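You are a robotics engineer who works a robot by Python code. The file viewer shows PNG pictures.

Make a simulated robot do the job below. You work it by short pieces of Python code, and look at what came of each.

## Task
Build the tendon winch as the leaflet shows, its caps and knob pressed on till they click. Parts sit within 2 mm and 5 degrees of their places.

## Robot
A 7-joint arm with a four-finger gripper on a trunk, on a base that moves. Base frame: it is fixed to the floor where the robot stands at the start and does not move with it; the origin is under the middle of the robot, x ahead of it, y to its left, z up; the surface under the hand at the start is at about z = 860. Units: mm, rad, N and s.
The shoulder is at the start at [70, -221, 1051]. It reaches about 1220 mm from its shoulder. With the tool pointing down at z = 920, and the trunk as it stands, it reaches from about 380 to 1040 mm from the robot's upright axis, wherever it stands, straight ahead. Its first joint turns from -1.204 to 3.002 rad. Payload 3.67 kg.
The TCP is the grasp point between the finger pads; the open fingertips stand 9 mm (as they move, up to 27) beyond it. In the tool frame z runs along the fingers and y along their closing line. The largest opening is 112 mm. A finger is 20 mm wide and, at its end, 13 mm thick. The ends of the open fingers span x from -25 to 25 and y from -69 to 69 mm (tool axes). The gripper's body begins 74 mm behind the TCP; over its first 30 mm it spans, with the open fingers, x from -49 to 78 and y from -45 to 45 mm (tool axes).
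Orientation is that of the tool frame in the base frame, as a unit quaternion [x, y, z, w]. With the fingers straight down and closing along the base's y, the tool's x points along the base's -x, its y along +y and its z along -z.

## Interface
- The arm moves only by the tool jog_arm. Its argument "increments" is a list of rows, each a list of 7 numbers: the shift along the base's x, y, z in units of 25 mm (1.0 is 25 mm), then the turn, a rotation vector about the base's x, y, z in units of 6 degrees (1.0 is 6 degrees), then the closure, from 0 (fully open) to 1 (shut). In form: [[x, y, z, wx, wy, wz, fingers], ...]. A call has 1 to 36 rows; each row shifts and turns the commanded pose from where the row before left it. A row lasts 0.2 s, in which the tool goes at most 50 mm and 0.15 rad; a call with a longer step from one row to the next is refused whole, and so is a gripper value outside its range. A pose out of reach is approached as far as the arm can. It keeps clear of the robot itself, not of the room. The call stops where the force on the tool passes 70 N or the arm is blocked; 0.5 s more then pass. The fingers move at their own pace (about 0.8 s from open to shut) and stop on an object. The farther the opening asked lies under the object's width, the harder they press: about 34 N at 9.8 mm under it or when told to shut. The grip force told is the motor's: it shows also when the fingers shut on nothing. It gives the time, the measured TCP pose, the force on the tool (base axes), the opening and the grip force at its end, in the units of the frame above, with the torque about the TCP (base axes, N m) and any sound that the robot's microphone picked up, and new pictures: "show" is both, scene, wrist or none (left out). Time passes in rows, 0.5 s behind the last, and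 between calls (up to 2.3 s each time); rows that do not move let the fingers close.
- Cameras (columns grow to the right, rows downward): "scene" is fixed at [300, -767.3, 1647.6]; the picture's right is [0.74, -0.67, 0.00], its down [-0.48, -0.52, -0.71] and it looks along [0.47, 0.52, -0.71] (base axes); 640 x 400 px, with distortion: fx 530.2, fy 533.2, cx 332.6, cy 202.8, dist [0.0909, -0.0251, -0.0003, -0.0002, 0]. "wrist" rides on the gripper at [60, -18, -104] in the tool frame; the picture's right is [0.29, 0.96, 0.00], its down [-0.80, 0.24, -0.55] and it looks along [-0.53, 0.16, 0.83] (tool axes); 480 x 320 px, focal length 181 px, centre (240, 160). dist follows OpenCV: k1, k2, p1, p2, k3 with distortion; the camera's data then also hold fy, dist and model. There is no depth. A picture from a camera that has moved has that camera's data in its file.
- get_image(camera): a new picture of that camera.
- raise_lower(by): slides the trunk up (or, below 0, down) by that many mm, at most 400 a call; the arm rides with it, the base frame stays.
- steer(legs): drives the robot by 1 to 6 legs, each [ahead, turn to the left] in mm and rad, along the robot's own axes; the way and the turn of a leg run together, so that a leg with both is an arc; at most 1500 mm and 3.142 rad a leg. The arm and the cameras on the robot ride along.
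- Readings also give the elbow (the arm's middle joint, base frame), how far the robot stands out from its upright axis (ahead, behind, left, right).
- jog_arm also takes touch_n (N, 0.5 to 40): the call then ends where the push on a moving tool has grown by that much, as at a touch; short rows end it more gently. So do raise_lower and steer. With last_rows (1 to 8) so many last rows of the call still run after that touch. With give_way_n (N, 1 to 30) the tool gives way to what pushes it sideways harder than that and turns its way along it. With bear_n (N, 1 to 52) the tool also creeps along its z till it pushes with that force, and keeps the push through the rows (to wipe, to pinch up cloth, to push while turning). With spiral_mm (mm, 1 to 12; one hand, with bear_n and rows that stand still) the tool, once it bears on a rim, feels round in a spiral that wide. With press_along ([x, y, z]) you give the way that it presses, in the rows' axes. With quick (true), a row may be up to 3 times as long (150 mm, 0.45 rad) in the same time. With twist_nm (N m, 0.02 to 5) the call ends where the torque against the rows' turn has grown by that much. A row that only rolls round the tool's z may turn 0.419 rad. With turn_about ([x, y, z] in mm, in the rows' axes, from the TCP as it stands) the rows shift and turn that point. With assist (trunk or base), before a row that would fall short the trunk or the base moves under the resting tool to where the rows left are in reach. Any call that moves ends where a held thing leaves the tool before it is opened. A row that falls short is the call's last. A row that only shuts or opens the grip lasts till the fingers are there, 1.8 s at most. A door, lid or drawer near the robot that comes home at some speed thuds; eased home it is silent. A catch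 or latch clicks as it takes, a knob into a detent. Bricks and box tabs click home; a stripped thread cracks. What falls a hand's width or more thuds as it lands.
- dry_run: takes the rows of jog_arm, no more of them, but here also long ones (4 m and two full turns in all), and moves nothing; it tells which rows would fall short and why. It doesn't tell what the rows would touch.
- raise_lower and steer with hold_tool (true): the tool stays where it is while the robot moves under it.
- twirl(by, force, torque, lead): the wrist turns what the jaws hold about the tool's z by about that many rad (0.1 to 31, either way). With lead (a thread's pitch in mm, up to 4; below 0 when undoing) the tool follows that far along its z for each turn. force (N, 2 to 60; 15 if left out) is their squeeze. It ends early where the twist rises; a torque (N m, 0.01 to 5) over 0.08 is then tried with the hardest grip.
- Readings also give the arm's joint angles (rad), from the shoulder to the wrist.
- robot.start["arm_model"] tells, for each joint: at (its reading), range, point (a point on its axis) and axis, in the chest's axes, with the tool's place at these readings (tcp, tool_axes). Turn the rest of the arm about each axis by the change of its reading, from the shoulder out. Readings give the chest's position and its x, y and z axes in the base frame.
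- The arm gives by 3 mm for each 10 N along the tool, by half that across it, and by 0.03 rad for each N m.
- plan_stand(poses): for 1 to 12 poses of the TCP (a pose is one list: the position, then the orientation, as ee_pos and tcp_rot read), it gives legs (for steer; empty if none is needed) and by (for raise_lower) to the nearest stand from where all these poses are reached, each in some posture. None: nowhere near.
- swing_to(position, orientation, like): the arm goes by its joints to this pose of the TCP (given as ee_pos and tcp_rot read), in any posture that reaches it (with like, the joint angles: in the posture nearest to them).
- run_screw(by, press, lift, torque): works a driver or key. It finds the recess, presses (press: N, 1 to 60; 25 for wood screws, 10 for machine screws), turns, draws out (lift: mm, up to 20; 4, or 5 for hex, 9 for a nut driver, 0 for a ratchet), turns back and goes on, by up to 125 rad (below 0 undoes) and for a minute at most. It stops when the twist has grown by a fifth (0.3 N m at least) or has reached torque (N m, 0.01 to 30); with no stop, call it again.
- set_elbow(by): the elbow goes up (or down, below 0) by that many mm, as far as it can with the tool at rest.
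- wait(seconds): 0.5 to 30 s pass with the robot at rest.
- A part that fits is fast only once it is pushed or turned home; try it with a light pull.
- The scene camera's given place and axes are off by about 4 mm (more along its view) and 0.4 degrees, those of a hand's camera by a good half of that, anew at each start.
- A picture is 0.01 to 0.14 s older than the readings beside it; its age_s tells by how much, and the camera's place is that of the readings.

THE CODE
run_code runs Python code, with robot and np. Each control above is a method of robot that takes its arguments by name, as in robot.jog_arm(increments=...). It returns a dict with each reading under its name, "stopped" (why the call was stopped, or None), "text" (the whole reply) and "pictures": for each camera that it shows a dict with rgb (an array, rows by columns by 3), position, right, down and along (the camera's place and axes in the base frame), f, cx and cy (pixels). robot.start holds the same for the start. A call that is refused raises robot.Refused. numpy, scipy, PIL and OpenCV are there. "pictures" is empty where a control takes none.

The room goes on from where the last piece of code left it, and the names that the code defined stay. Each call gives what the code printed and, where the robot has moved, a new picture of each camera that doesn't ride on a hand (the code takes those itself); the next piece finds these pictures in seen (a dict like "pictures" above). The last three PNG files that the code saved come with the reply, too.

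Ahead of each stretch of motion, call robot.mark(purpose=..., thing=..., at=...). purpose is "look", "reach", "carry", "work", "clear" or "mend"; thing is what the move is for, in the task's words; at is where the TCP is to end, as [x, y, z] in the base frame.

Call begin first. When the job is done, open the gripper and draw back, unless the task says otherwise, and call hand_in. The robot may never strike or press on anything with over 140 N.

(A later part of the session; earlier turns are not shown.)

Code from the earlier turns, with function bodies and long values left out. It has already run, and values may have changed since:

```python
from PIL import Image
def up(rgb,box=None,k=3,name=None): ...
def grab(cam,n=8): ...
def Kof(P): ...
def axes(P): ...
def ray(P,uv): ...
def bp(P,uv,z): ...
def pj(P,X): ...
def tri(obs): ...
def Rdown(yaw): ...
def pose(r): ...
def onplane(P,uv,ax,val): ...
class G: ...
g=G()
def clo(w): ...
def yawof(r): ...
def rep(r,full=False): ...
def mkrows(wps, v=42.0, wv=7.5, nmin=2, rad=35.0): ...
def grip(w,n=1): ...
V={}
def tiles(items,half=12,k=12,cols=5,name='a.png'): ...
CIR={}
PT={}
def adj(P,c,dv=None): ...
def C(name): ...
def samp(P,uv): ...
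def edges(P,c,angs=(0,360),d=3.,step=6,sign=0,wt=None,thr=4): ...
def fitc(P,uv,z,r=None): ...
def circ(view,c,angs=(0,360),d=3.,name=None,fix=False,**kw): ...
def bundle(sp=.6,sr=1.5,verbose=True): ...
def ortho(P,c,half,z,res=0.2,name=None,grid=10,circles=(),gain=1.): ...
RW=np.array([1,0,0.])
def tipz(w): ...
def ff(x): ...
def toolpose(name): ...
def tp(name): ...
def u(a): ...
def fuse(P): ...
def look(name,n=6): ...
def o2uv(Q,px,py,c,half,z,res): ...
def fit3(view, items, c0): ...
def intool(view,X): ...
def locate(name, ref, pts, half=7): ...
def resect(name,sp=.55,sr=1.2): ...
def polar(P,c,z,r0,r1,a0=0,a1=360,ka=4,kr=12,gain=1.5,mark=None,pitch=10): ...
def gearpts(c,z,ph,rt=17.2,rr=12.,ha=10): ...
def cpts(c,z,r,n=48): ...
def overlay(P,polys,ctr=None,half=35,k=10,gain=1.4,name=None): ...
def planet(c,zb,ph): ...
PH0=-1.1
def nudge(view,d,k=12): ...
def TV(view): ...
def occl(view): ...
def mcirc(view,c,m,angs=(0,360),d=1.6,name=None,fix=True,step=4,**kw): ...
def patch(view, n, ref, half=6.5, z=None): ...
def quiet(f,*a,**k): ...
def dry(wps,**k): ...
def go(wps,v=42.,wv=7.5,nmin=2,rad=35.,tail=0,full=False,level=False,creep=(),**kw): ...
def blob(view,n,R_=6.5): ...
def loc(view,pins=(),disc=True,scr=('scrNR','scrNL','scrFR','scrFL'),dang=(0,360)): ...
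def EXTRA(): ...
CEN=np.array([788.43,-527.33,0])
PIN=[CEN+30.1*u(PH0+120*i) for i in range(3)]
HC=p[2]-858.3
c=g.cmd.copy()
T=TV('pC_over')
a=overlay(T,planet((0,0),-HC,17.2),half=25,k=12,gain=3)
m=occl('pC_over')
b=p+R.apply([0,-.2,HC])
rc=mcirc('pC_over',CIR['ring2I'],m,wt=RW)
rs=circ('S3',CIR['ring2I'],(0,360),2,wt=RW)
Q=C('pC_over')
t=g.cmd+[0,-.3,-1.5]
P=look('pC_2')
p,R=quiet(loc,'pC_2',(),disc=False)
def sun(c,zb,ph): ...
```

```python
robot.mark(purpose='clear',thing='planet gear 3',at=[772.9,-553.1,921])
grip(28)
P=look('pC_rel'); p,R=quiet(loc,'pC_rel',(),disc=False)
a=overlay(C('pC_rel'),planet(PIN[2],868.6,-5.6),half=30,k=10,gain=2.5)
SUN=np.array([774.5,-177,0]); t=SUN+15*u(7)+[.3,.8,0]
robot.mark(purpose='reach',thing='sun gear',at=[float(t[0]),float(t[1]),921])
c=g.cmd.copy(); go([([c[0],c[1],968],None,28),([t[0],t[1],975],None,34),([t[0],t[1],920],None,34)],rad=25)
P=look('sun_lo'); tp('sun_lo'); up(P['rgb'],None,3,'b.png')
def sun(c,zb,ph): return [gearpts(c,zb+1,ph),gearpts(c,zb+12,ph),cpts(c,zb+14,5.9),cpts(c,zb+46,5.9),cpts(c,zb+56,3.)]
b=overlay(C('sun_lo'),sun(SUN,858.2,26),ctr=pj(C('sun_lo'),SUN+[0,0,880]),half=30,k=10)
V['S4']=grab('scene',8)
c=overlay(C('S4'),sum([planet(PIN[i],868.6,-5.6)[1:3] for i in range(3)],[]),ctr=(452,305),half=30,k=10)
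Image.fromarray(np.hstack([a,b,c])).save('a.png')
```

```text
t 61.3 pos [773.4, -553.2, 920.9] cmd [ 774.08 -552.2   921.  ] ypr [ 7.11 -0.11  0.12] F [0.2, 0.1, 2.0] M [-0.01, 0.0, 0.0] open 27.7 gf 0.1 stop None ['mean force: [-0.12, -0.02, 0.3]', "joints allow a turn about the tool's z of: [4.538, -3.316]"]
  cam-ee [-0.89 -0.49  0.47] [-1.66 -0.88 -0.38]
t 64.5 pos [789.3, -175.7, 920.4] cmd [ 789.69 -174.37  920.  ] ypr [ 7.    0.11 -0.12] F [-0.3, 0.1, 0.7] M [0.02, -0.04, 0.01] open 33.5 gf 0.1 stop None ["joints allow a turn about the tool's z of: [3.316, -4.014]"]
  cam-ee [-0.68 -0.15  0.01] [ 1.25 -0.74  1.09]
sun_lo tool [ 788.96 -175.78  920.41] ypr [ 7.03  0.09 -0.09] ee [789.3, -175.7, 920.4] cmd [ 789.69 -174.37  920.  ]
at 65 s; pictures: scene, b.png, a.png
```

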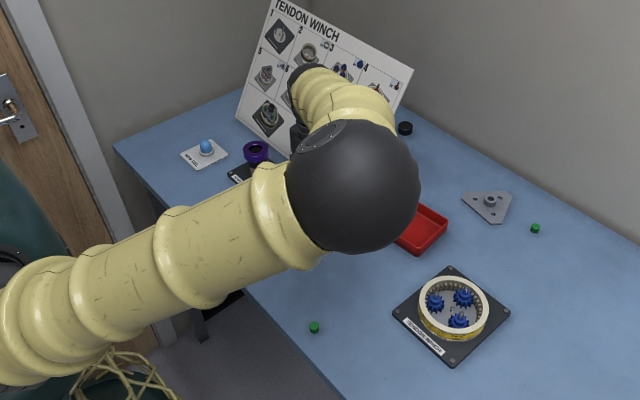

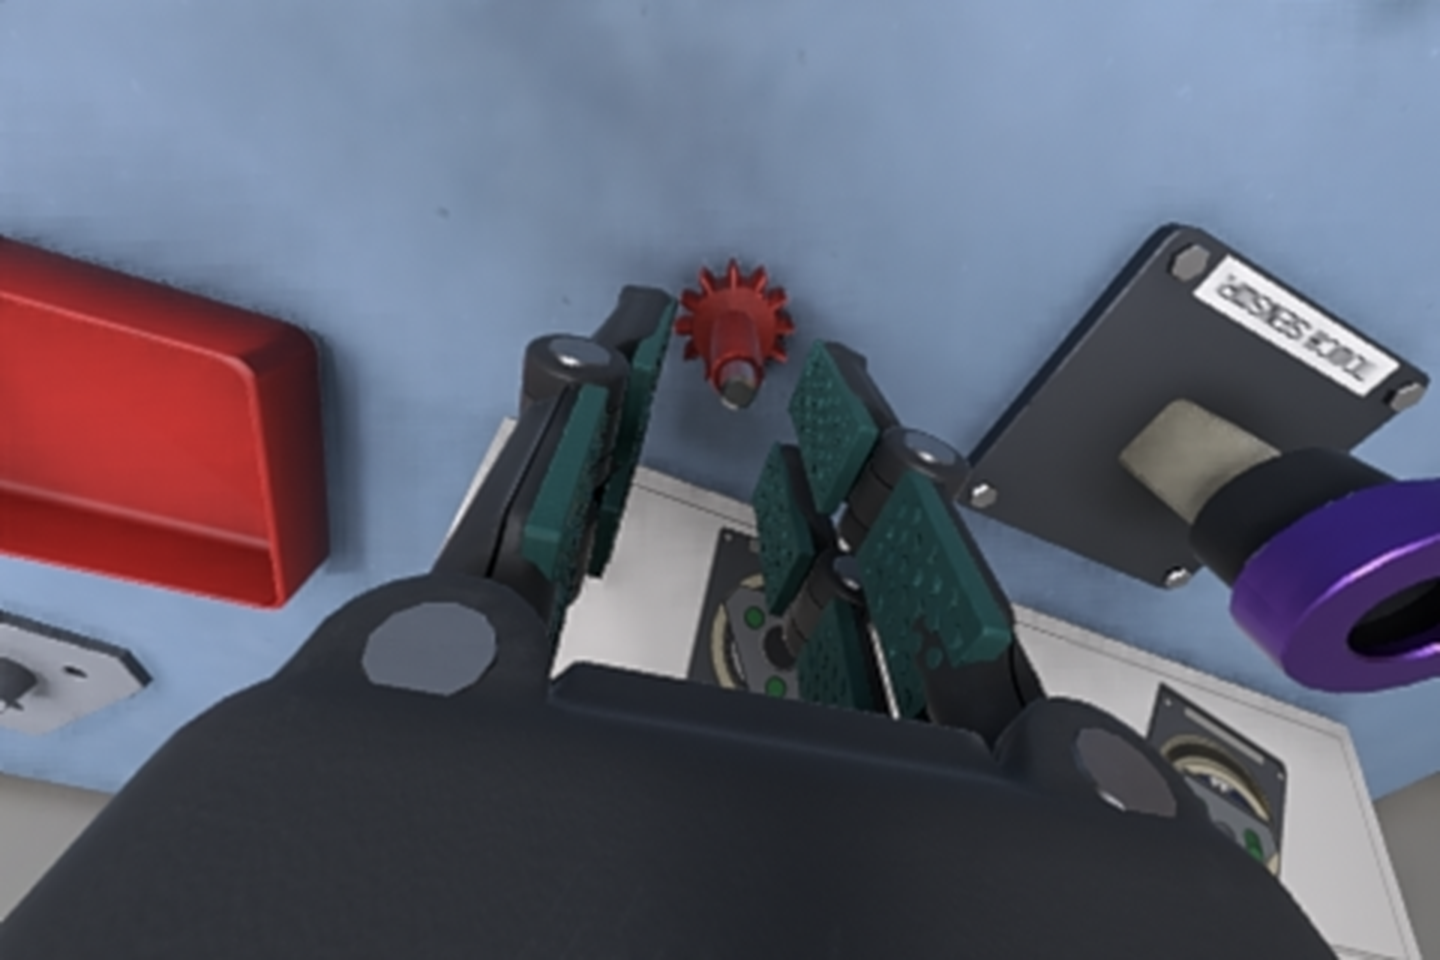

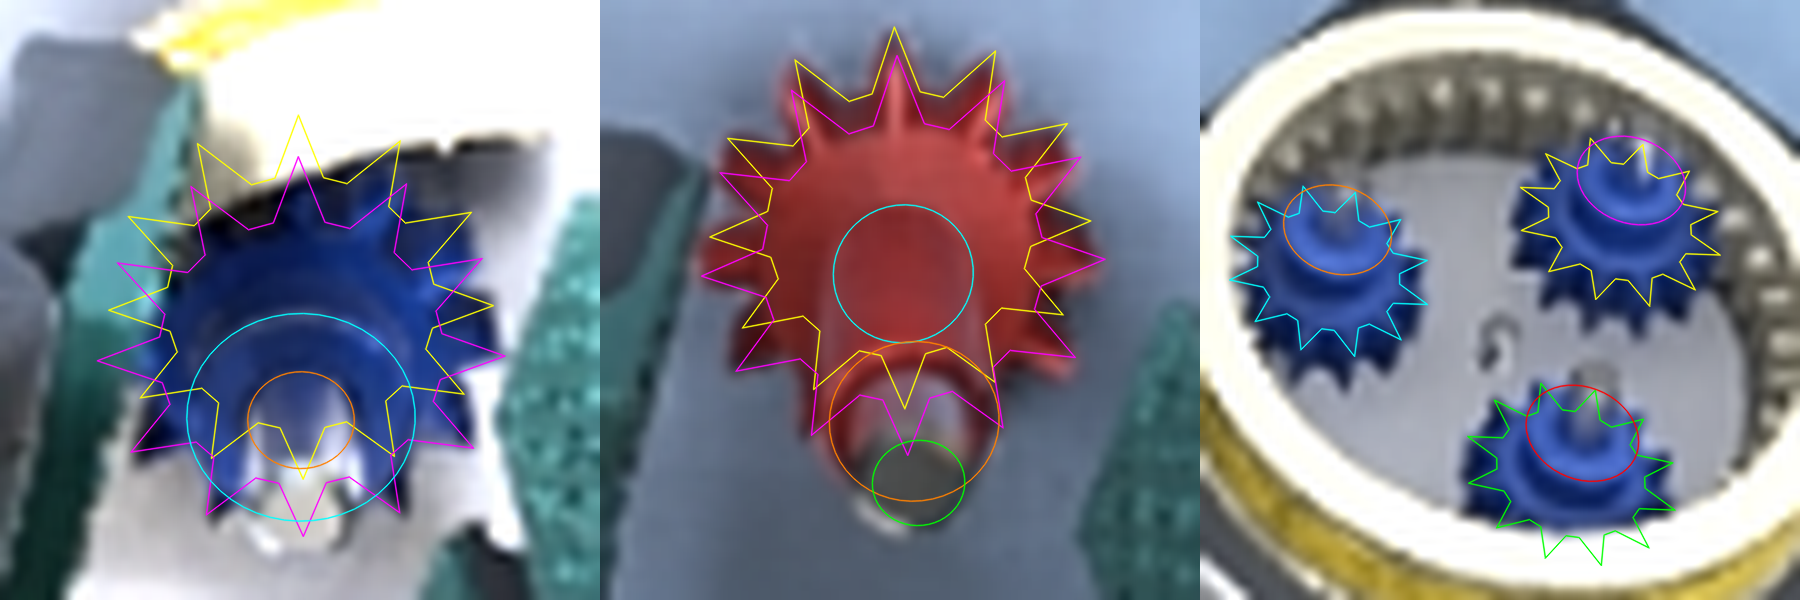

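```python
grip(1)
P=look('sun_grip'); p,R=tp('sun_grip'); HS=p[2]-858.2
assert 8<g.r['opening']<14
T=TV('sun_grip'); a=overlay(T,sun((-14.5,0),-HS,18.8),ctr=(244,111),half=30,k=10,gain=2)
t=CEN+14.5*u(-.3)+[1.1,.9,0]
robot.mark(purpose='carry',thing='sun gear',at=[float(t[0]),float(t[1]),932])
c=g.cmd.copy(); go([([c[0],c[1],992],None,1),([t[0],t[1],995],0.1,1),([t[0],t[1],949],0.1,1)],rad=22,creep=(3,1.5,.7))
P=look('sun_over'); up(P['rgb'],None,3,'b.png'); p,R=loc('sun_over',(1,2),disc=False); b=p+R.apply([14.5,0,HS]); print('bottom',b,'need',CEN[:2]-b[:2])
T=TV('sun_over'); b=overlay(T,sun((-14.5,0),-HS,18.8),ctr=(244,111),half=30,k=10,gain=2)
Image.fromarray(np.hstack([a,b])).save('a.png')
```

```text
t 65.3 pos [788.6, -175.1, 922.4] cmd [ 789.69 -174.37  920.  ] ypr [ 7.    0.11 -0.01] F [1.2, 0.7, 0.5] M [-0.02, 0.0, -0.01] open 12.1 gf 33.9 stop None ['mean force: [-0.11, -0.19, -0.27]', "joints allow a turn about the tool's z of: [3.316, -4.014]"]
  cam-ee [ 0.33 -1.76 -0.4 ] [-1.16 -0.75 -0.04]
sun_grip tool [ 788.77 -175.98  922.2 ] ypr [ 6.99  0.09 -0.04] ee [788.6, -175.1, 922.4] cmd [ 789.69 -174.37  920.  ]
t 69.4 pos [803.6, -527.7, 949.0] cmd [ 804.03 -526.51  949.  ] ypr [ 0.11 -0.23  0.11] F [-0.5, 0.7, -0.3] M [0.0, 0.03, 0.03] open 12.1 gf 34.0 stop None ["joints allow a turn about the tool's z of: [4.363, -3.491]"]
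  cam-ee [-0.79 -1.19 -0.98] [-0.65  2.38 -4.15]
  scrNL area 52 [ 0.02 -0.01  0.  ]
  None [ 773.64 -500.76  907.88    2.95] n 21 / 24 rms 0.14
  None [ 772.75 -552.87  907.8     2.95] n 24 / 24 rms 0.08
resect [-0.52  0.04  0.44  0.23  0.27 -0.21] cost 0.9
sun_over tool [ 802.66 -528.24  948.93] ypr [-0.02 -0.15  0.11] ee [803.6, -527.7, 949.0] cmd [ 804.03 -526.51  949.  ]
bottom [ 788.32 -528.12  884.9 ] need [0.11 0.79]
at 69 s; pictures: scene, b.png, a.png
```

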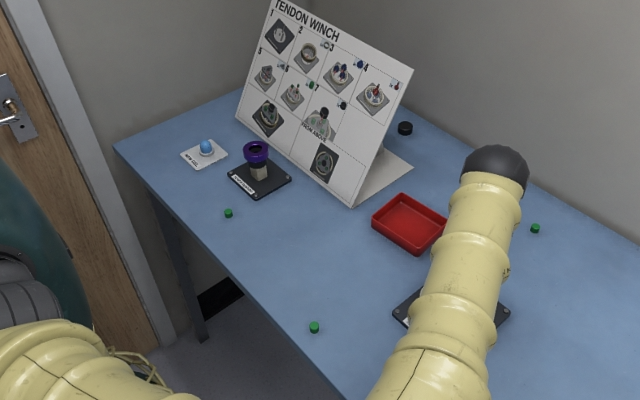

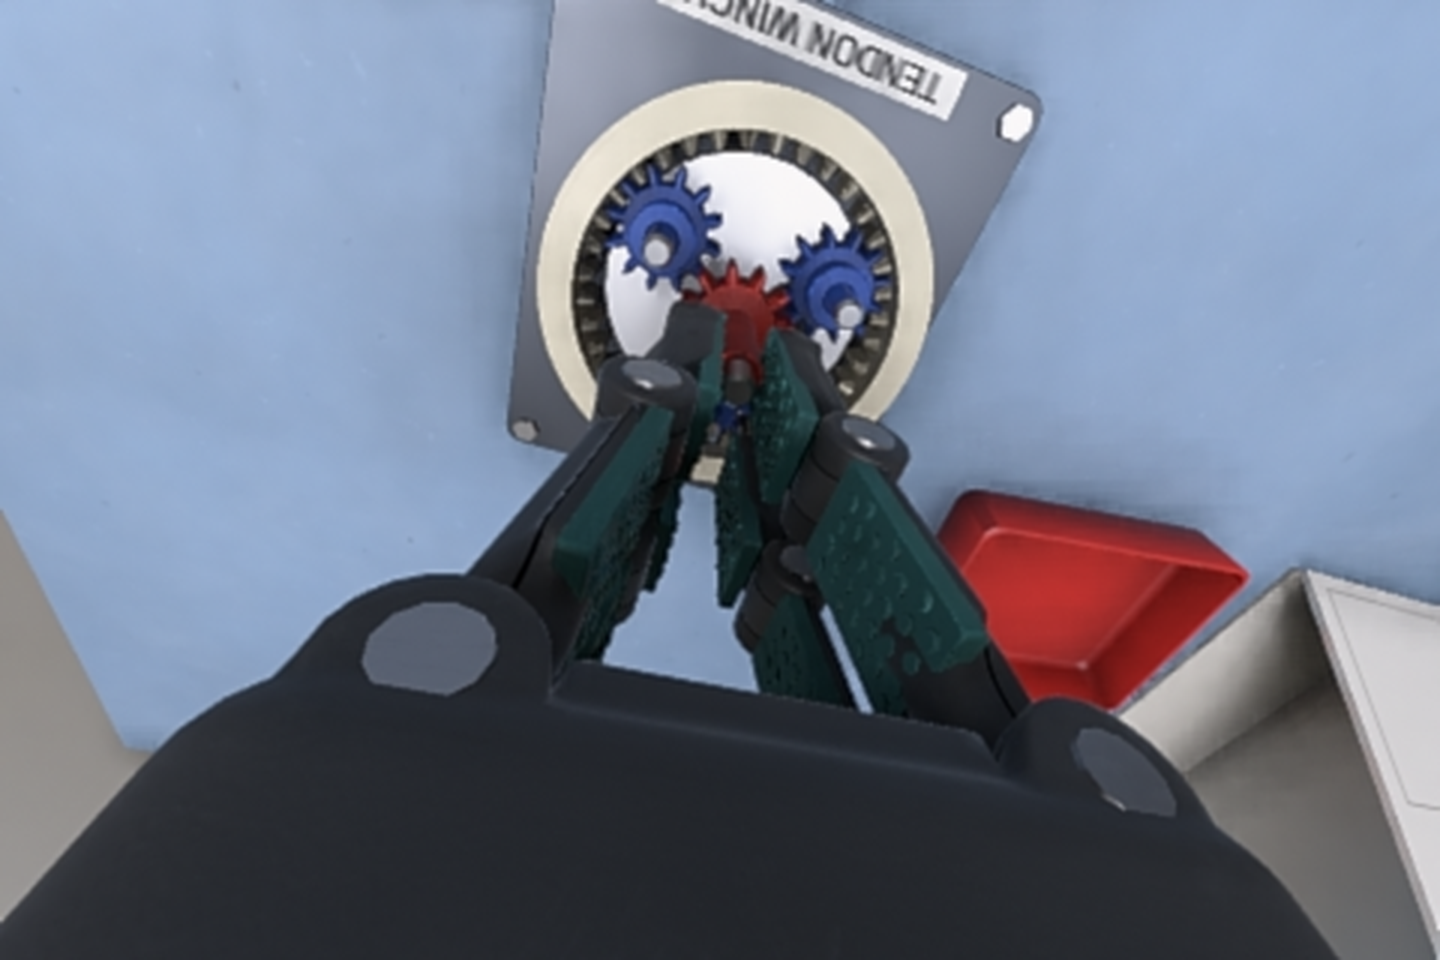

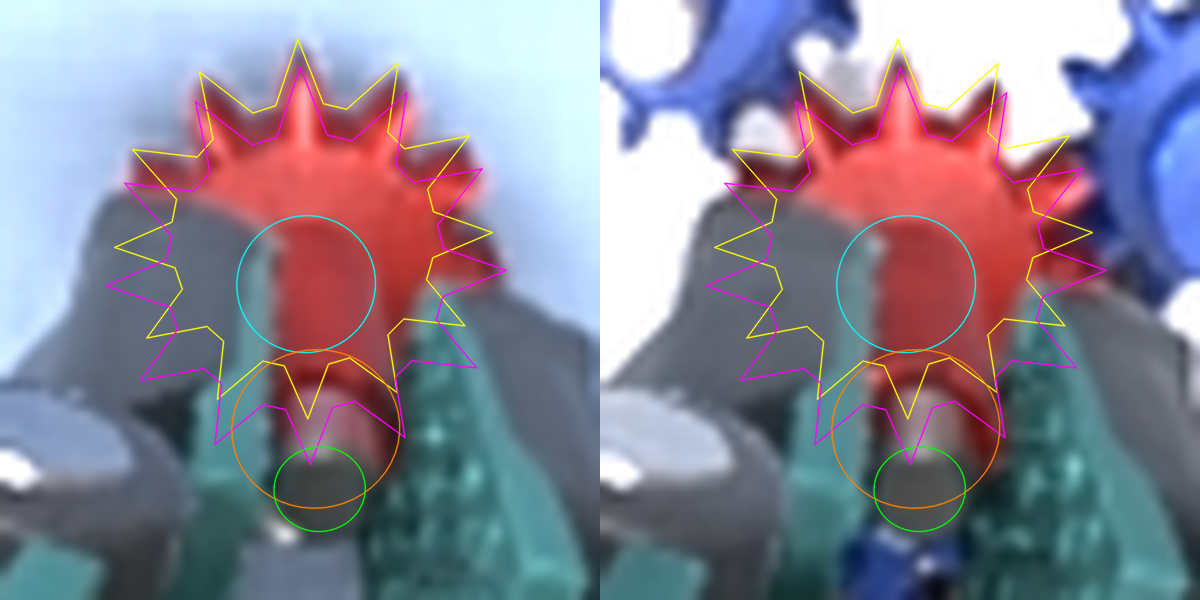

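```python
t=g.cmd+[0,.7,-1.2]
go([(t,None,None),([t[0],t[1],932.3],None,None)],v=2.5,rad=.5,touch_n=7)
P=look('sun_2'); p,R=quiet(loc,'sun_2',(1,2),disc=False); tp('sun_2'); b=p+R.apply([14.5,0,HS]); print('bottom',b,'need',CEN[:2]-b[:2]); up(P['rgb'],(150,10,350,180),5,'a.png')
```

```text
t 71.7 pos [803.1, -526.8, 933.3] cmd [ 804.03 -525.81  932.3 ] ypr [ 0.11 -0.23  0.  ] F [0.0, -0.2, -0.2] M [-0.01, -0.06, 0.04] open 12.1 gf 34.1 stop None ["joints allow a turn about the tool's z of: [4.363, -3.491]"]
  cam-ee [-1.46 -0.27 -0.91] [ 0.07  2.57 -1.62]
sun_2 tool [ 802.16 -527.03  932.12] ypr [ 0.03 -0.16  0.01] ee [803.1, -526.8, 933.3] cmd [ 804.03 -525.81  932.3 ]
bottom [ 787.84 -527.03  868.08] need [ 0.59 -0.3 ]
at 72 s; pictures: scene, a.png
```

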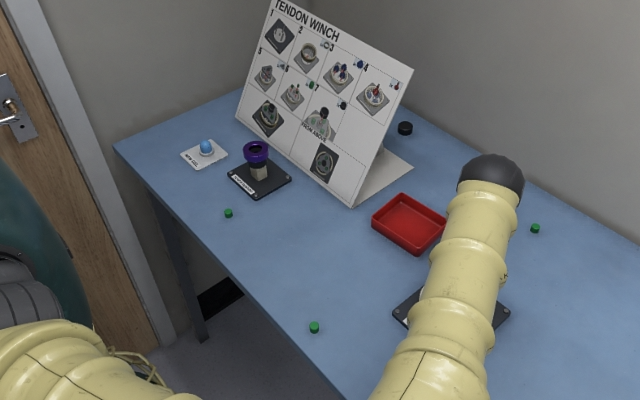

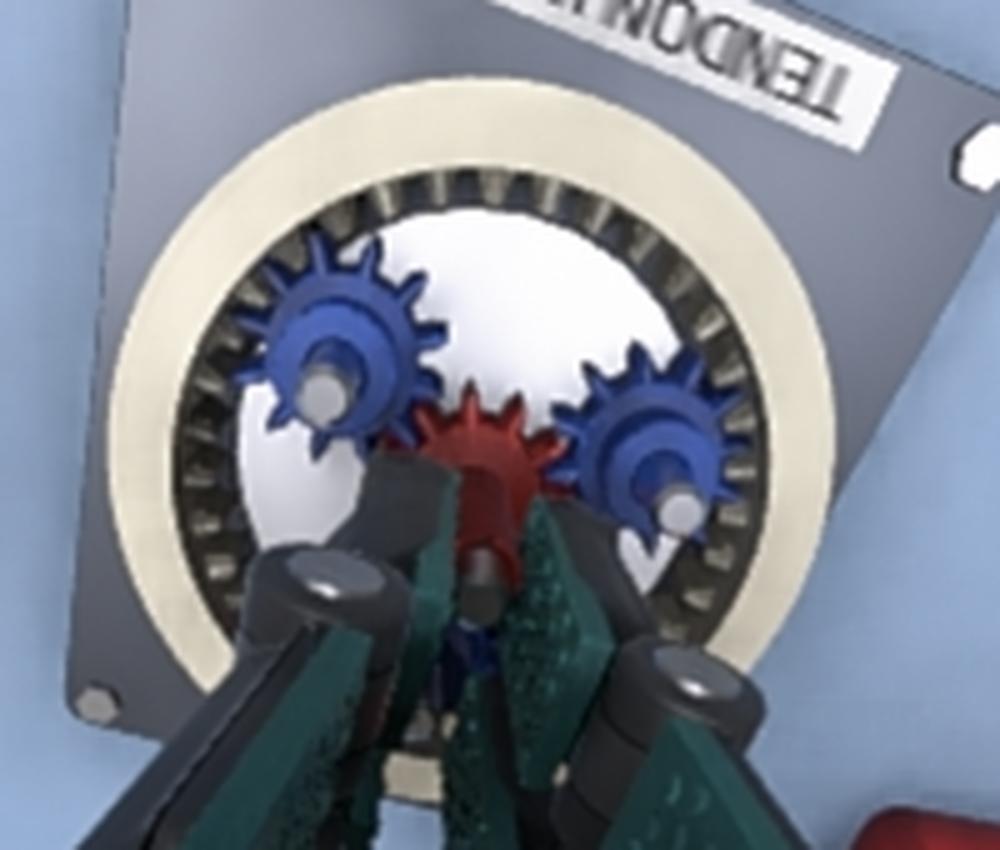

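```python
robot.mark(purpose='clear',thing='sun gear',at=[803,-527,975])
grip(17.5)
P=look('sun_rel'); p,R=quiet(loc,'sun_rel',(1,2),disc=False)
a=overlay(C('sun_rel'),sun(CEN,868.6,18.6),ctr=(244,111),half=30,k=10,gain=2)
CAR=np.array([1051.5,-415.3,0]); t=CAR+[.7,1.2,0]
robot.mark(purpose='reach',thing='carrier plate',at=[1051.5,-415.3,896])
c=g.cmd.copy(); go([([c[0],c[1],980],None,18),([t[0],t[1],975],-8,42),([t[0],t[1],895],-8,42)],rad=21)
P=look('car_lo'); tp('car_lo'); up(P['rgb'],None,3,'b.png')
V['S5']=grab('scene',8)
c=overlay(C('S5'),sun(CEN,868.6,18.6),ctr=(452,303),half=20,k=15)
def carrier(c,zb,ph):
    o=np.array([np.r_[c[0],c[1],zb+5.6]+55*u(ph+120*i)+s*10.7*u(ph+120*i+90) for i in range(3) for s in (-1,1)])
    return [o,cpts(c,zb+19.6,11.8),cpts(c,zb+19.6,6.5)]+[cpts(np.r_[c[0],c[1],0]+30.1*u(ph+120*i),zb+5.6,4.5) for i in range(3)]
b=overlay(C('car_lo'),carrier(CAR,858.2,-9.3),half=75,k=4,gain=1.2)
Image.fromarray(np.hstack([a,b,c])).save('a.png')
```

```text
t 72.2 pos [803.0, -526.1, 931.7] cmd [ 804.03 -525.81  932.3 ] ypr [ 0.11 -0.34  0.11] F [-0.2, -0.1, -0.1] M [0.04, 0.03, 0.04] open 17.7 gf 0.1 stop None ['mean force: [0.13, 0.0, 0.01]', "joints allow a turn about the tool's z of: [4.363, -3.491]"]
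  cam-ee [-1.76 -0.39 -0.4 ] [-0.88  4.65 -2.16]
t 75.0 pos [1047.9, -414.5, 894.2] cmd [1052.2 -414.1  895. ] ypr [-8.15 -0.13  0.22] F [0.3, 0.6, 0.1] M [-0.01, 0.01, -0.02] open 42.0 gf 0.1 stop None ["joints allow a turn about the tool's z of: [3.665, -3.491]"]
  cam-ee [-0.07  1.01 -1.99] [ 0.94 -0.32 -1.74]
car_lo tool [1047.87 -414.    893.2 ] ypr [-8.2  -0.14  0.25] ee [1047.9, -414.5, 894.2] cmd [1052.2 -414.1  895. ]
at 75 s; pictures: scene, b.png, a.png
```

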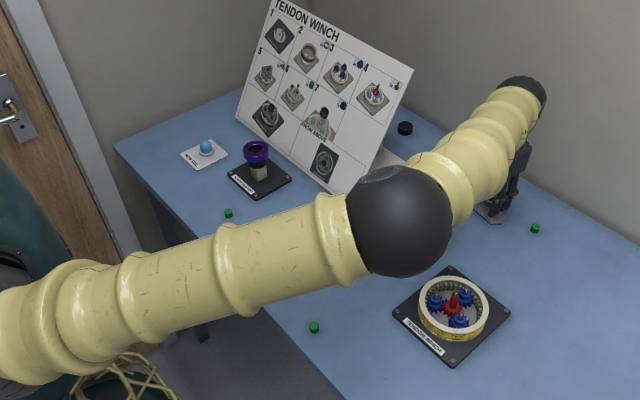

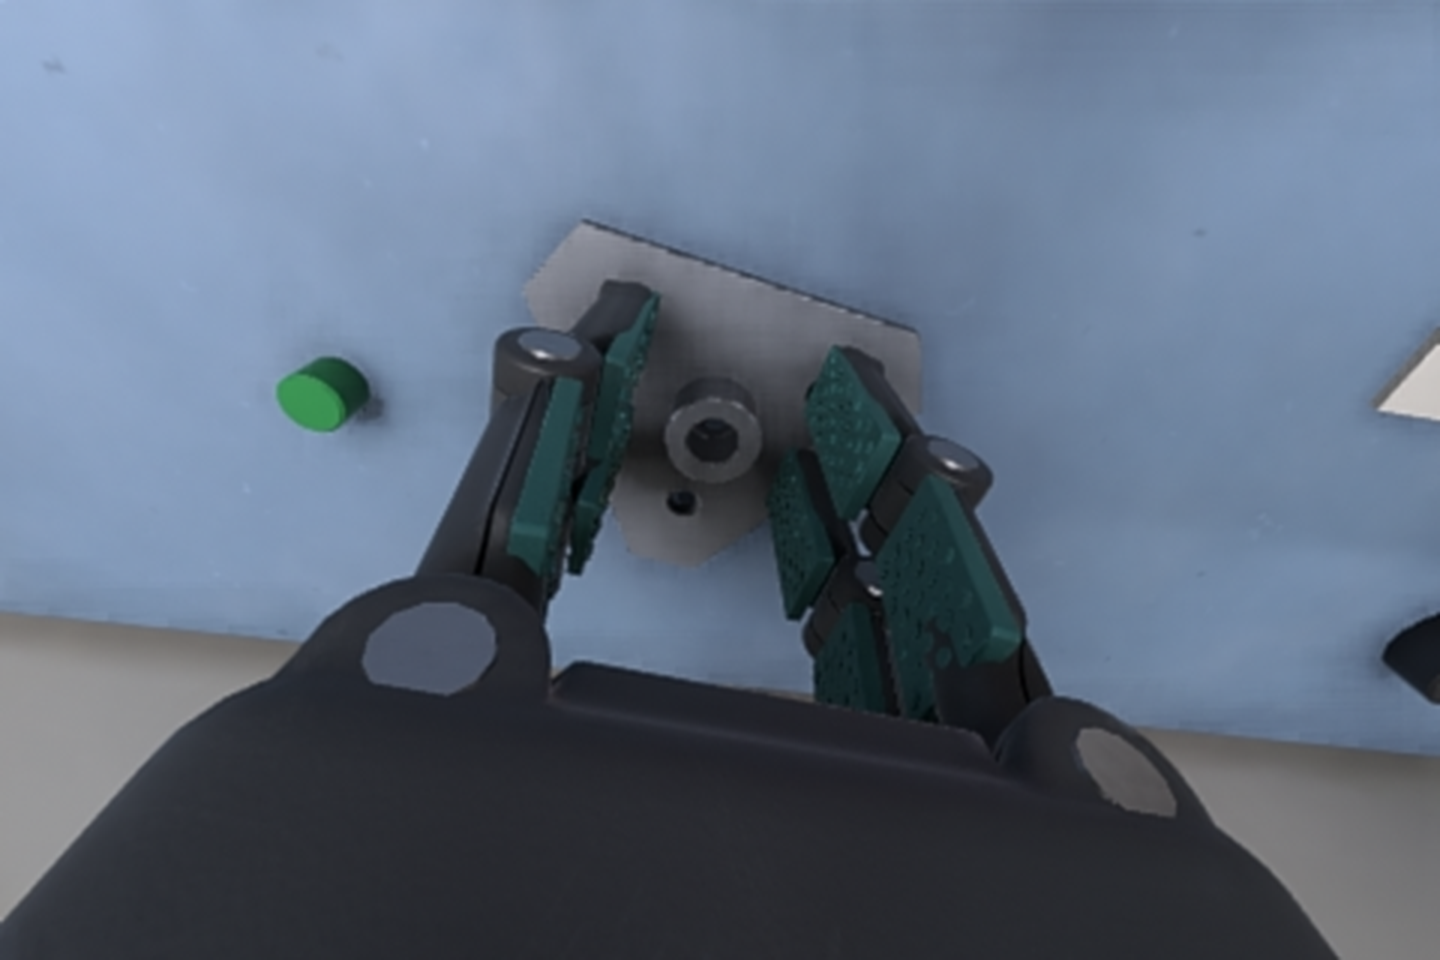

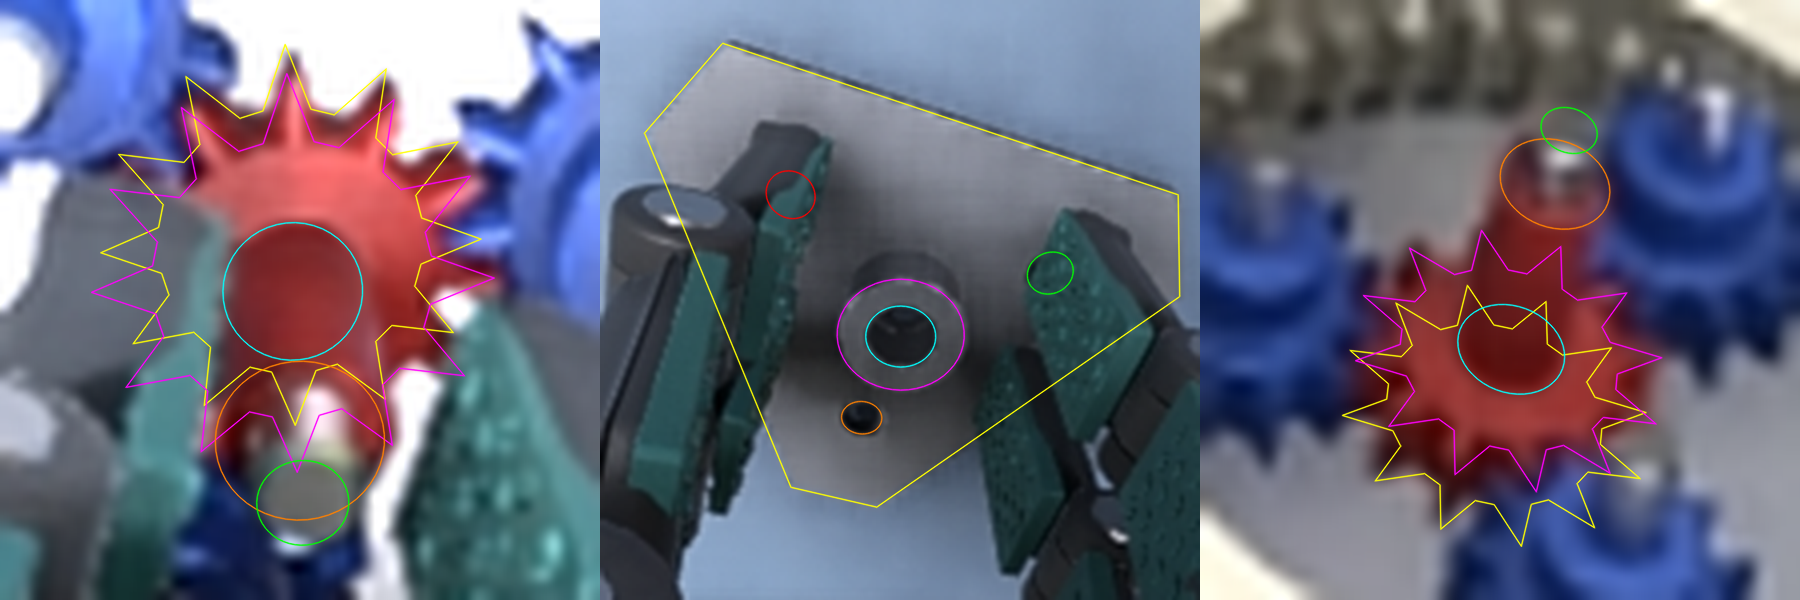

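```python
q=robot.get_image(camera='wrist')['pictures']['wrist']; print(q['position'],V['car_lo']['raw'][0])
P=grab('wrist',6); print(np.abs(P['rgb']-V['car_lo']['rgb']).mean())
Q=dict(C('car_lo')); 
for im in (V['car_lo']['rgb'],P['rgb']):
    Q['rgb']=im; c=[*CAR[:2],877.8,6.5]
    for d in (3,1.5): c,_=fitc(Q,edges(Q,c,d=d,wt=RW,thr=1),877.8)
    print(c)
```

```text
[ 985.6 -423.2  996. ] [ 985.6 -423.2  996. ]
0.6993894675925925
[1051.26 -415.03  877.8     6.34]
[1051.26 -415.03  877.8     6.34]
at 75 s; pictures: none, as the robot has not moved
```

```python
go([(g.cmd+[1.2,-.8,1.2],None,31)],v=1.)
grip(11)
P=look('car_grip'); p,R=tp('car_grip'); HK=p[2]-858.2
T=TV('car_grip'); overlay(T,carrier((0,0),-HK,-1.1),half=75,k=8,gain=1.5,name='a.png')
```

```text
t 76.4 pos [1052.5, -415.6, 896.2] cmd [1053.4 -414.9  896.2] ypr [-8.15 -0.13  0.22] F [0.4, -0.4, -0.2] M [0.04, 0.0, 0.0] open 31.3 gf 0.0 stop None ["joints allow a turn about the tool's z of: [3.665, -3.491]"]
t 77.0 pos [1052.0, -415.5, 895.8] cmd [1053.4 -414.9  896.2] ypr [-8.02 -0.15  0.45] F [0.1, -0.4, 0.0] M [-0.03, -0.02, -0.04] open 21.9 gf 32.3 stop None ['mean force: [0.03, -0.02, 0.44]', "joints allow a turn about the tool's z of: [3.665, -3.491]"]
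  cam-ee [-0.55  0.41 -0.17] [-2.4   1.36  0.02]
car_grip tool [1051.72 -415.29  895.71] ypr [-8.02 -0.11  0.38] ee [1052.0, -415.5, 895.8] cmd [1053.4 -414.9  896.2]
at 77 s; pictures: scene, a.png
```

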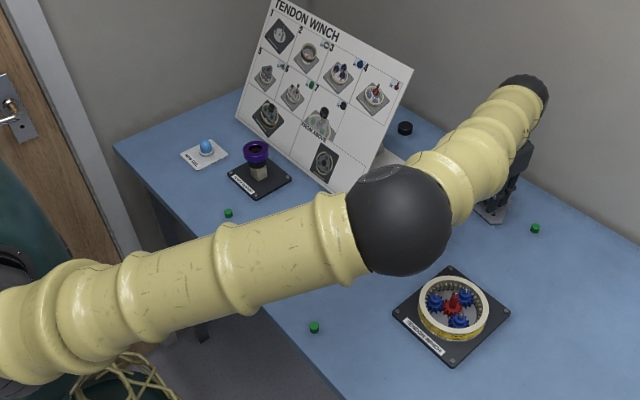

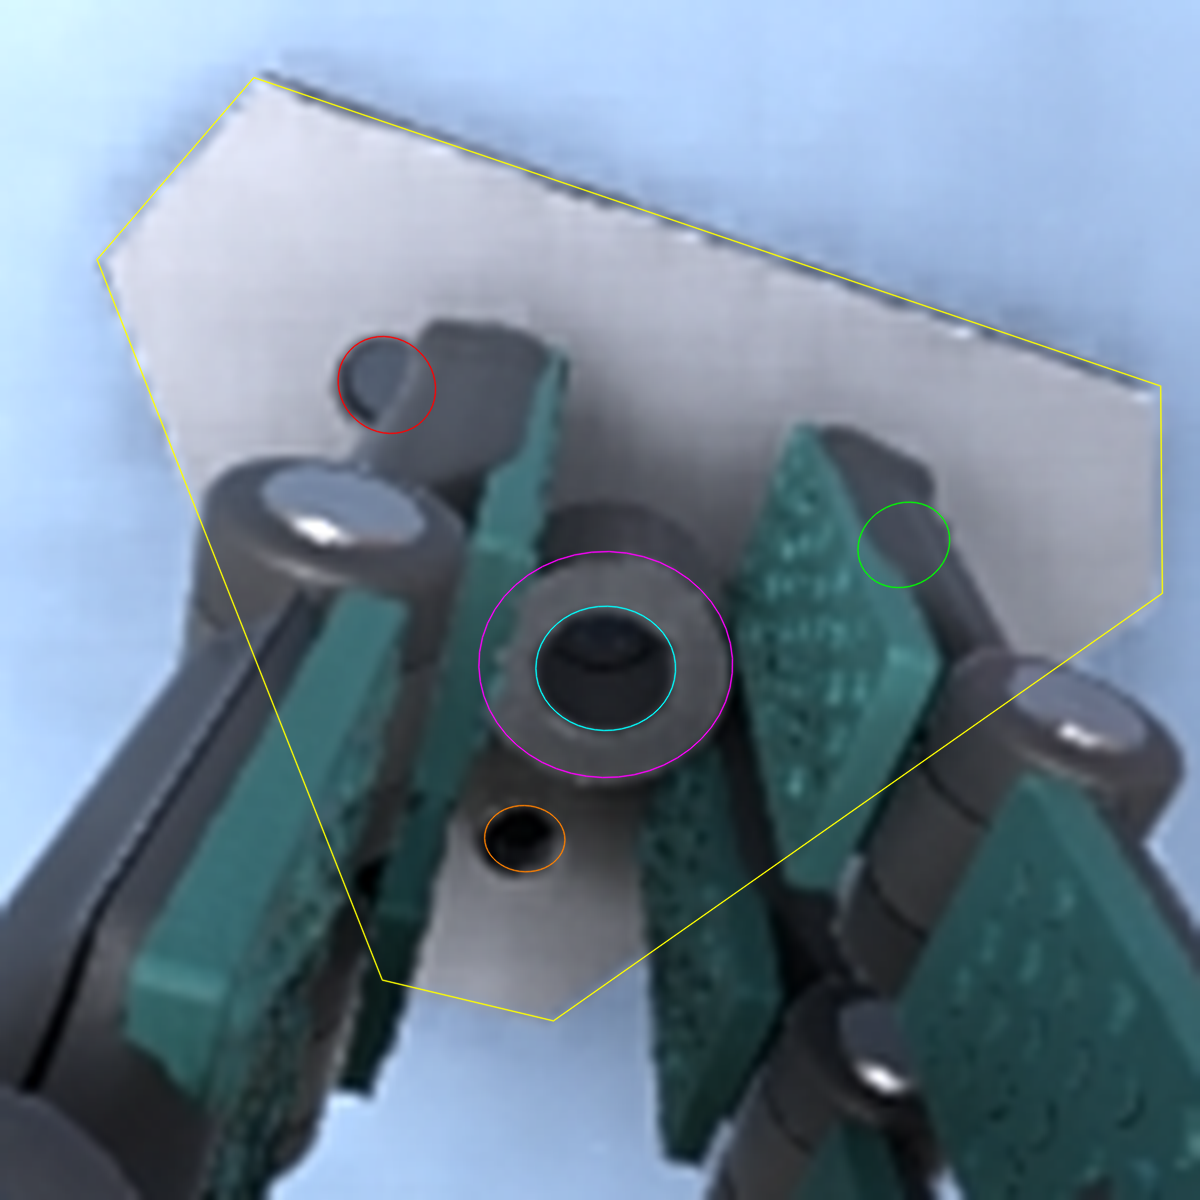

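```python
def go(wps,v=42.,wv=7.5,nmin=2,rad=35.,tail=0,full=False,level=None,creep=(),**kw):
    wps=[(np.array(p,float),y,w) for p,y,w in wps]; wps[-1][0][2]+=sum(creep)
    rows,end=mkrows(wps,v,wv,nmin,rad)
    if level is not None:
        i=len(rows)//2; rows[i][3]+=level[0]/6; rows[i][4]+=level[1]/6
    for dz in creep: rows.append([0,0,-dz/25,0,0,0,rows[-1][6]]); end[2]-=dz
    rows+=[[0]*6+[rows[-1][6]]]*tail
    rows=[[float(x) for x in r] for r in rows]
    assert len(rows)<=36,len(rows)
    c0=g.cmd.copy() if len(wps)==1 else wps[-2][0]; r=robot.jog_arm(increments=rows,**kw)
    g.cmd=end[:3].copy(); g.yaw=end[3]; g.w=end[4]
    if 'spiral_mm' in kw or 'give_way_n' in kw: g.cmd=np.array(r['ee_pos'],float)-[-.8,-.5,.7]
    elif 'bear_n' in kw: g.cmd[2]=r['ee_pos'][2]-.7
    elif r['stopped']:
        d=end[:3]-c0; e=np.array(r['ee_pos'])-[0,0,.7]
        g.cmd=c0+d*np.clip((e-c0)@d/(d@d),0,1)
        if np.linalg.norm(g.cmd-e)>4: g.cmd=e
    return rep(r,full)
t=CEN+[1.4,.9,0]
robot.mark(purpose='carry',thing='carrier plate',at=[788.4,-527.3,935])
c=g.cmd.copy(); go([([c[0],c[1],985],None,11),([t[0],t[1],998],0.2,11),([t[0],t[1],965.5],0.2,11)],rad=35,creep=(3,1.5,.7),level=(-.08,.2))
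P=look('car_over'); up(P['rgb'],None,3,'b.png'); p,R=loc('car_over',(),disc=False); b=p+R.apply([0,-.1,HK]); print('bottom',b,'need',CEN[:2]-b[:2])
T=TV('car_over'); overlay(T,carrier((0,0),-HK,-1.1),half=75,k=6,gain=1.2,name='a.png')
```

```text
t 80.3 pos [788.8, -528.0, 966.3] cmd [ 789.83 -526.43  965.5 ] ypr [-0.23  0.23 -0.11] F [0.0, 0.6, 0.4] M [0.0, -0.01, 0.0] open 21.9 gf 31.7 stop None ["joints allow a turn about the tool's z of: [4.189, -3.491]"]
  cam-ee [-0.05  1.13 -0.63] [0.27 2.76 0.8 ]
  scrNR area 52 [-0.11 -0.    0.  ]
  scrNL area 53 [0.17 0.1  0.  ]
resect [-0.01 -0.11 -0.44 -0.06 -0.    0.66] cost 0.9
car_over tool [ 788.75 -527.51  965.54] ypr [-0.17  0.31 -0.11] ee [788.8, -528.0, 966.3] cmd [ 789.83 -526.43  965.5 ]
bottom [ 788.55 -527.69  928.03] need [-0.12  0.36]
at 80 s; pictures: scene, b.png, a.png
```

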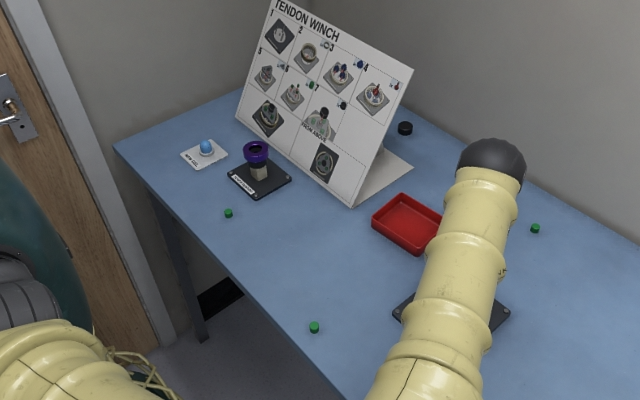

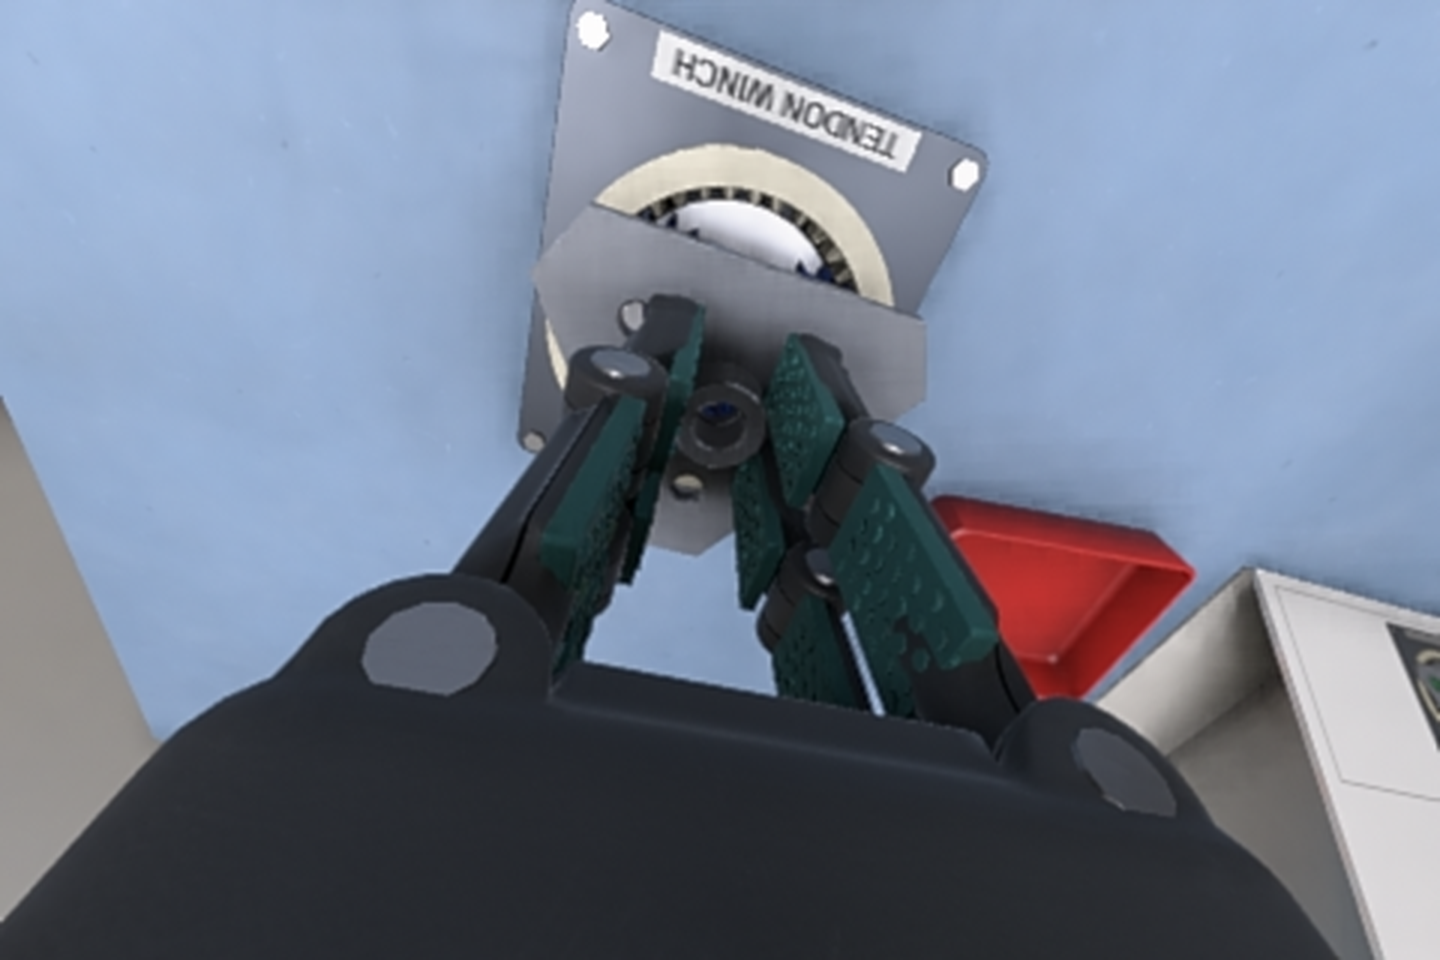

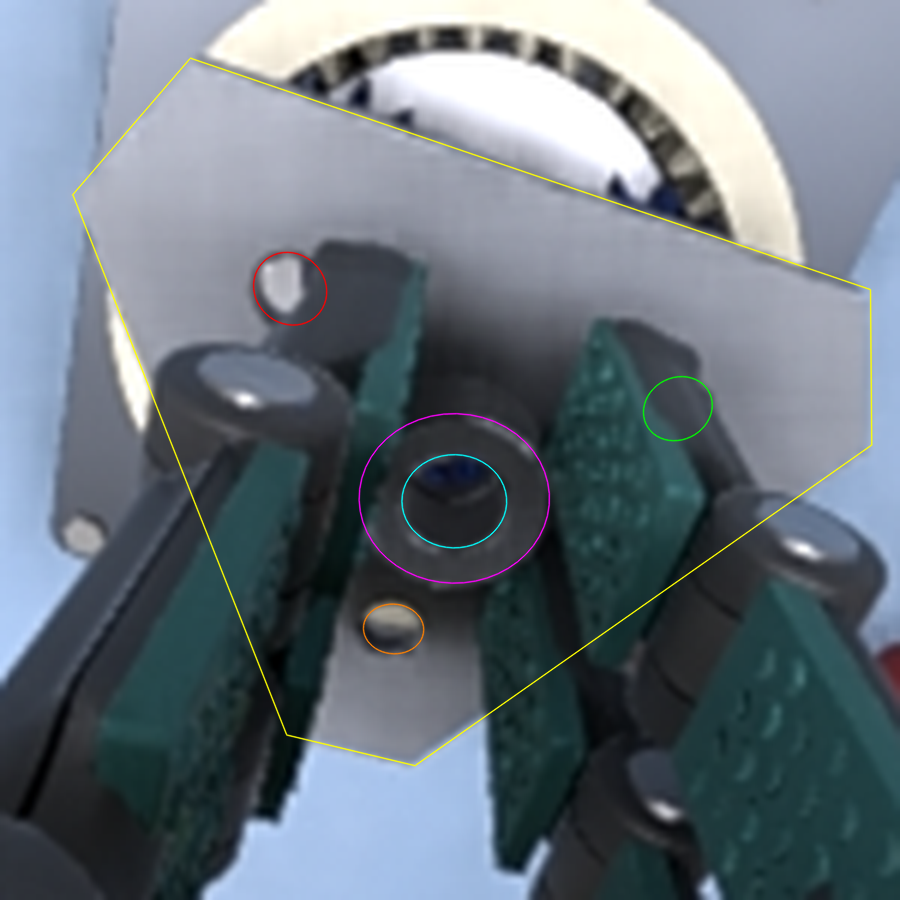

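```python
t=g.cmd+[-.1,.3,-1.5]
go([(t,.35,None),([t[0],t[1],935.5],.35,None)],v=3,rad=.5,touch_n=7)
P=look('car_2'); up(P['rgb'],(140,20,340,200),5,'b.png'); p,R=loc('car_2',(),disc=False); b=p+R.apply([0,-.1,HK]); print('bottom',b,'need',CEN[:2]-b[:2])
```

```text
t 83.2 pos [788.5, -527.4, 936.7] cmd [ 789.73 -526.13  935.5 ] ypr [ 0.46  0.34 -0.12] F [-1.0, -1.9, 0.1] M [-0.04, 0.03, 0.05] open 21.9 gf 32.3 stop None ["joints allow a turn about the tool's z of: [4.363, -3.491]"]
  cam-ee [-0.29  0.35 -1.7 ] [-0.69  1.57 -2.49]
  scrNL area 53 [ 0.01 -0.    0.  ]
resect [-0.16  0.09  0.05  0.05  0.06  0.03] cost 0.0
car_2 tool [ 788.18 -527.12  935.9 ] ypr [ 0.39  0.39 -0.13] ee [788.5, -527.4, 936.7] cmd [ 789.73 -526.13  935.5 ]
bottom [ 787.93 -527.31  898.39] need [ 0.5  -0.02]
at 83 s; pictures: scene, b.png
```

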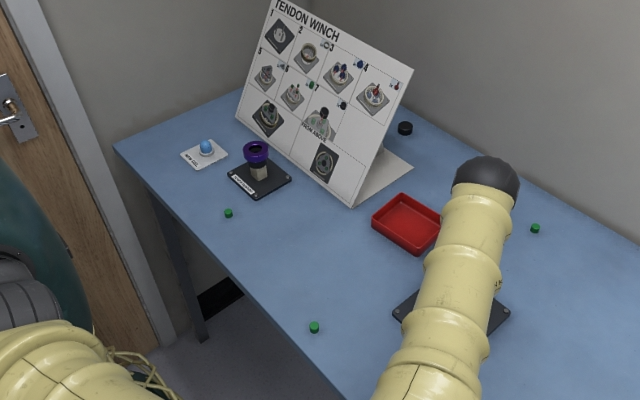

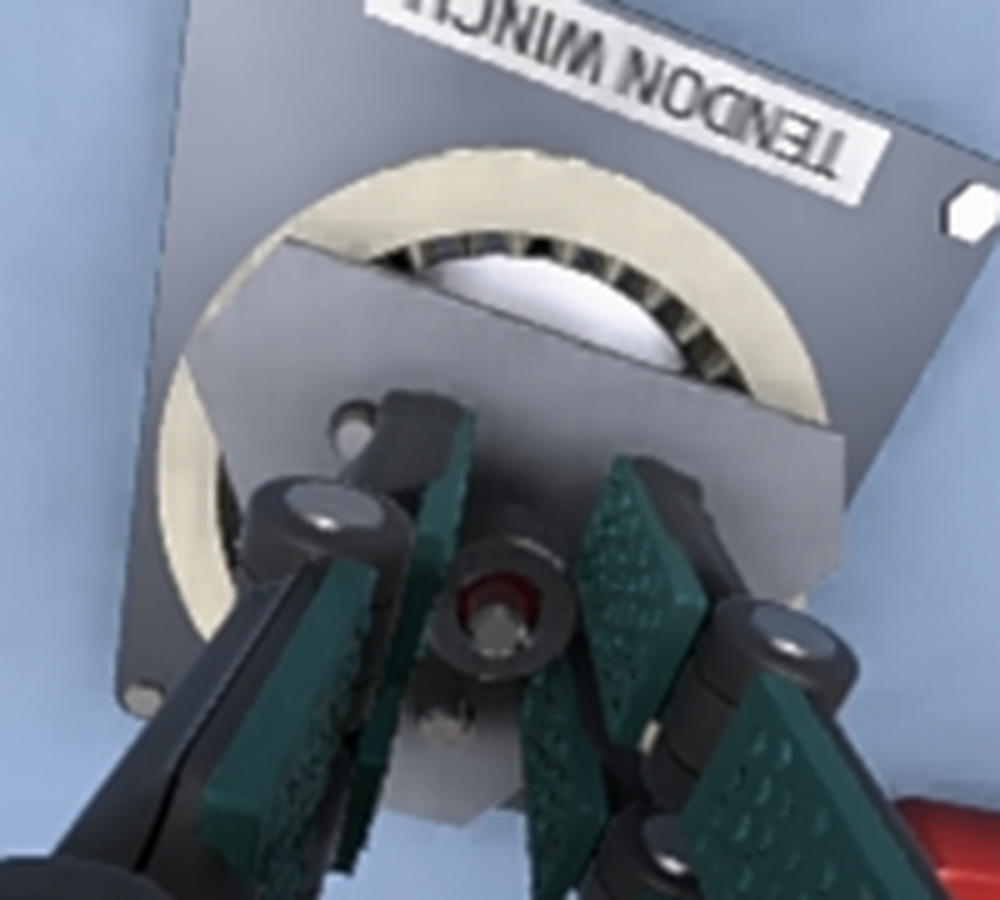

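```python
robot.mark(purpose='clear',thing='carrier plate',at=[788.4,-527.3,936])
grip(29)
P=look('car_rel'); p,R=quiet(loc,'car_rel',(),disc=False); tp('car_rel')
overlay(C('car_rel'),carrier(CEN,892.6,-1.1),half=75,k=6,gain=1.2,name='a.png')
GW=[1,0,1]
for v,n in (('plA_lo','capA'),('car_lo','capC'),('car_grip','capC'),('plB_grip','capA')):
    Q=C(v); d=PT[n]-Q['position']; a=np.degrees(np.arctan2(d[1],d[0])); circ(v,[*PT[n],7.8],(a-85,a+85),2.5,wt=GW,step=8)
def cap(c,zb,r=7.75,h=13): return [cpts(c,zb+h,r),cpts(c,zb,r)]
CAPB=bp(C('S0'),(314.1,325.5),871.1); print(CAPB)
Image.fromarray(np.hstack([overlay(C('plA_lo'),cap(PT['capA'],858.1),half=25,k=10),overlay(C('car_lo'),cap(PT['capC'],858.1),half=25,k=10),overlay(C('S0'),cap(CAPB,858.1),half=10,k=25)])).save('b.png')
```

```text
t 84.0 pos [788.0, -525.8, 936.9] cmd [ 789.73 -526.13  935.5 ] ypr [ 0.46  0.34 -0.  ] F [-0.7, -0.9, 1.8] M [-0.04, 0.04, 0.0] open 28.6 gf 0.0 stop None ['mean force: [-0.29, -0.74, 1.5]', "joints allow a turn about the tool's z of: [4.363, -3.491]"]
  cam-ee [ 0.44 -0.91 -1.12] [-2.    2.04 -1.3 ]
car_rel tool [ 788.56 -526.25  936.33] ypr [ 0.42  0.4  -0.06] ee [788.0, -525.8, 936.9] cmd [ 789.73 -526.13  935.5 ]
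None plA_lo [639.66 -74.78 871.03   8.05] n 22 / 22 rms 0.11
None car_lo [1058.91 -515.43  871.03    7.95] n 22 / 22 rms 0.08
None car_grip [1060.47 -515.5   871.03    7.99] n 22 / 22 rms 0.08
None plB_grip [639.   -75.16 871.03   7.87] n 20 / 22 rms 0.10
[ 594.76 -391.43  871.1 ]
at 84 s; pictures: scene, a.png, b.png
```

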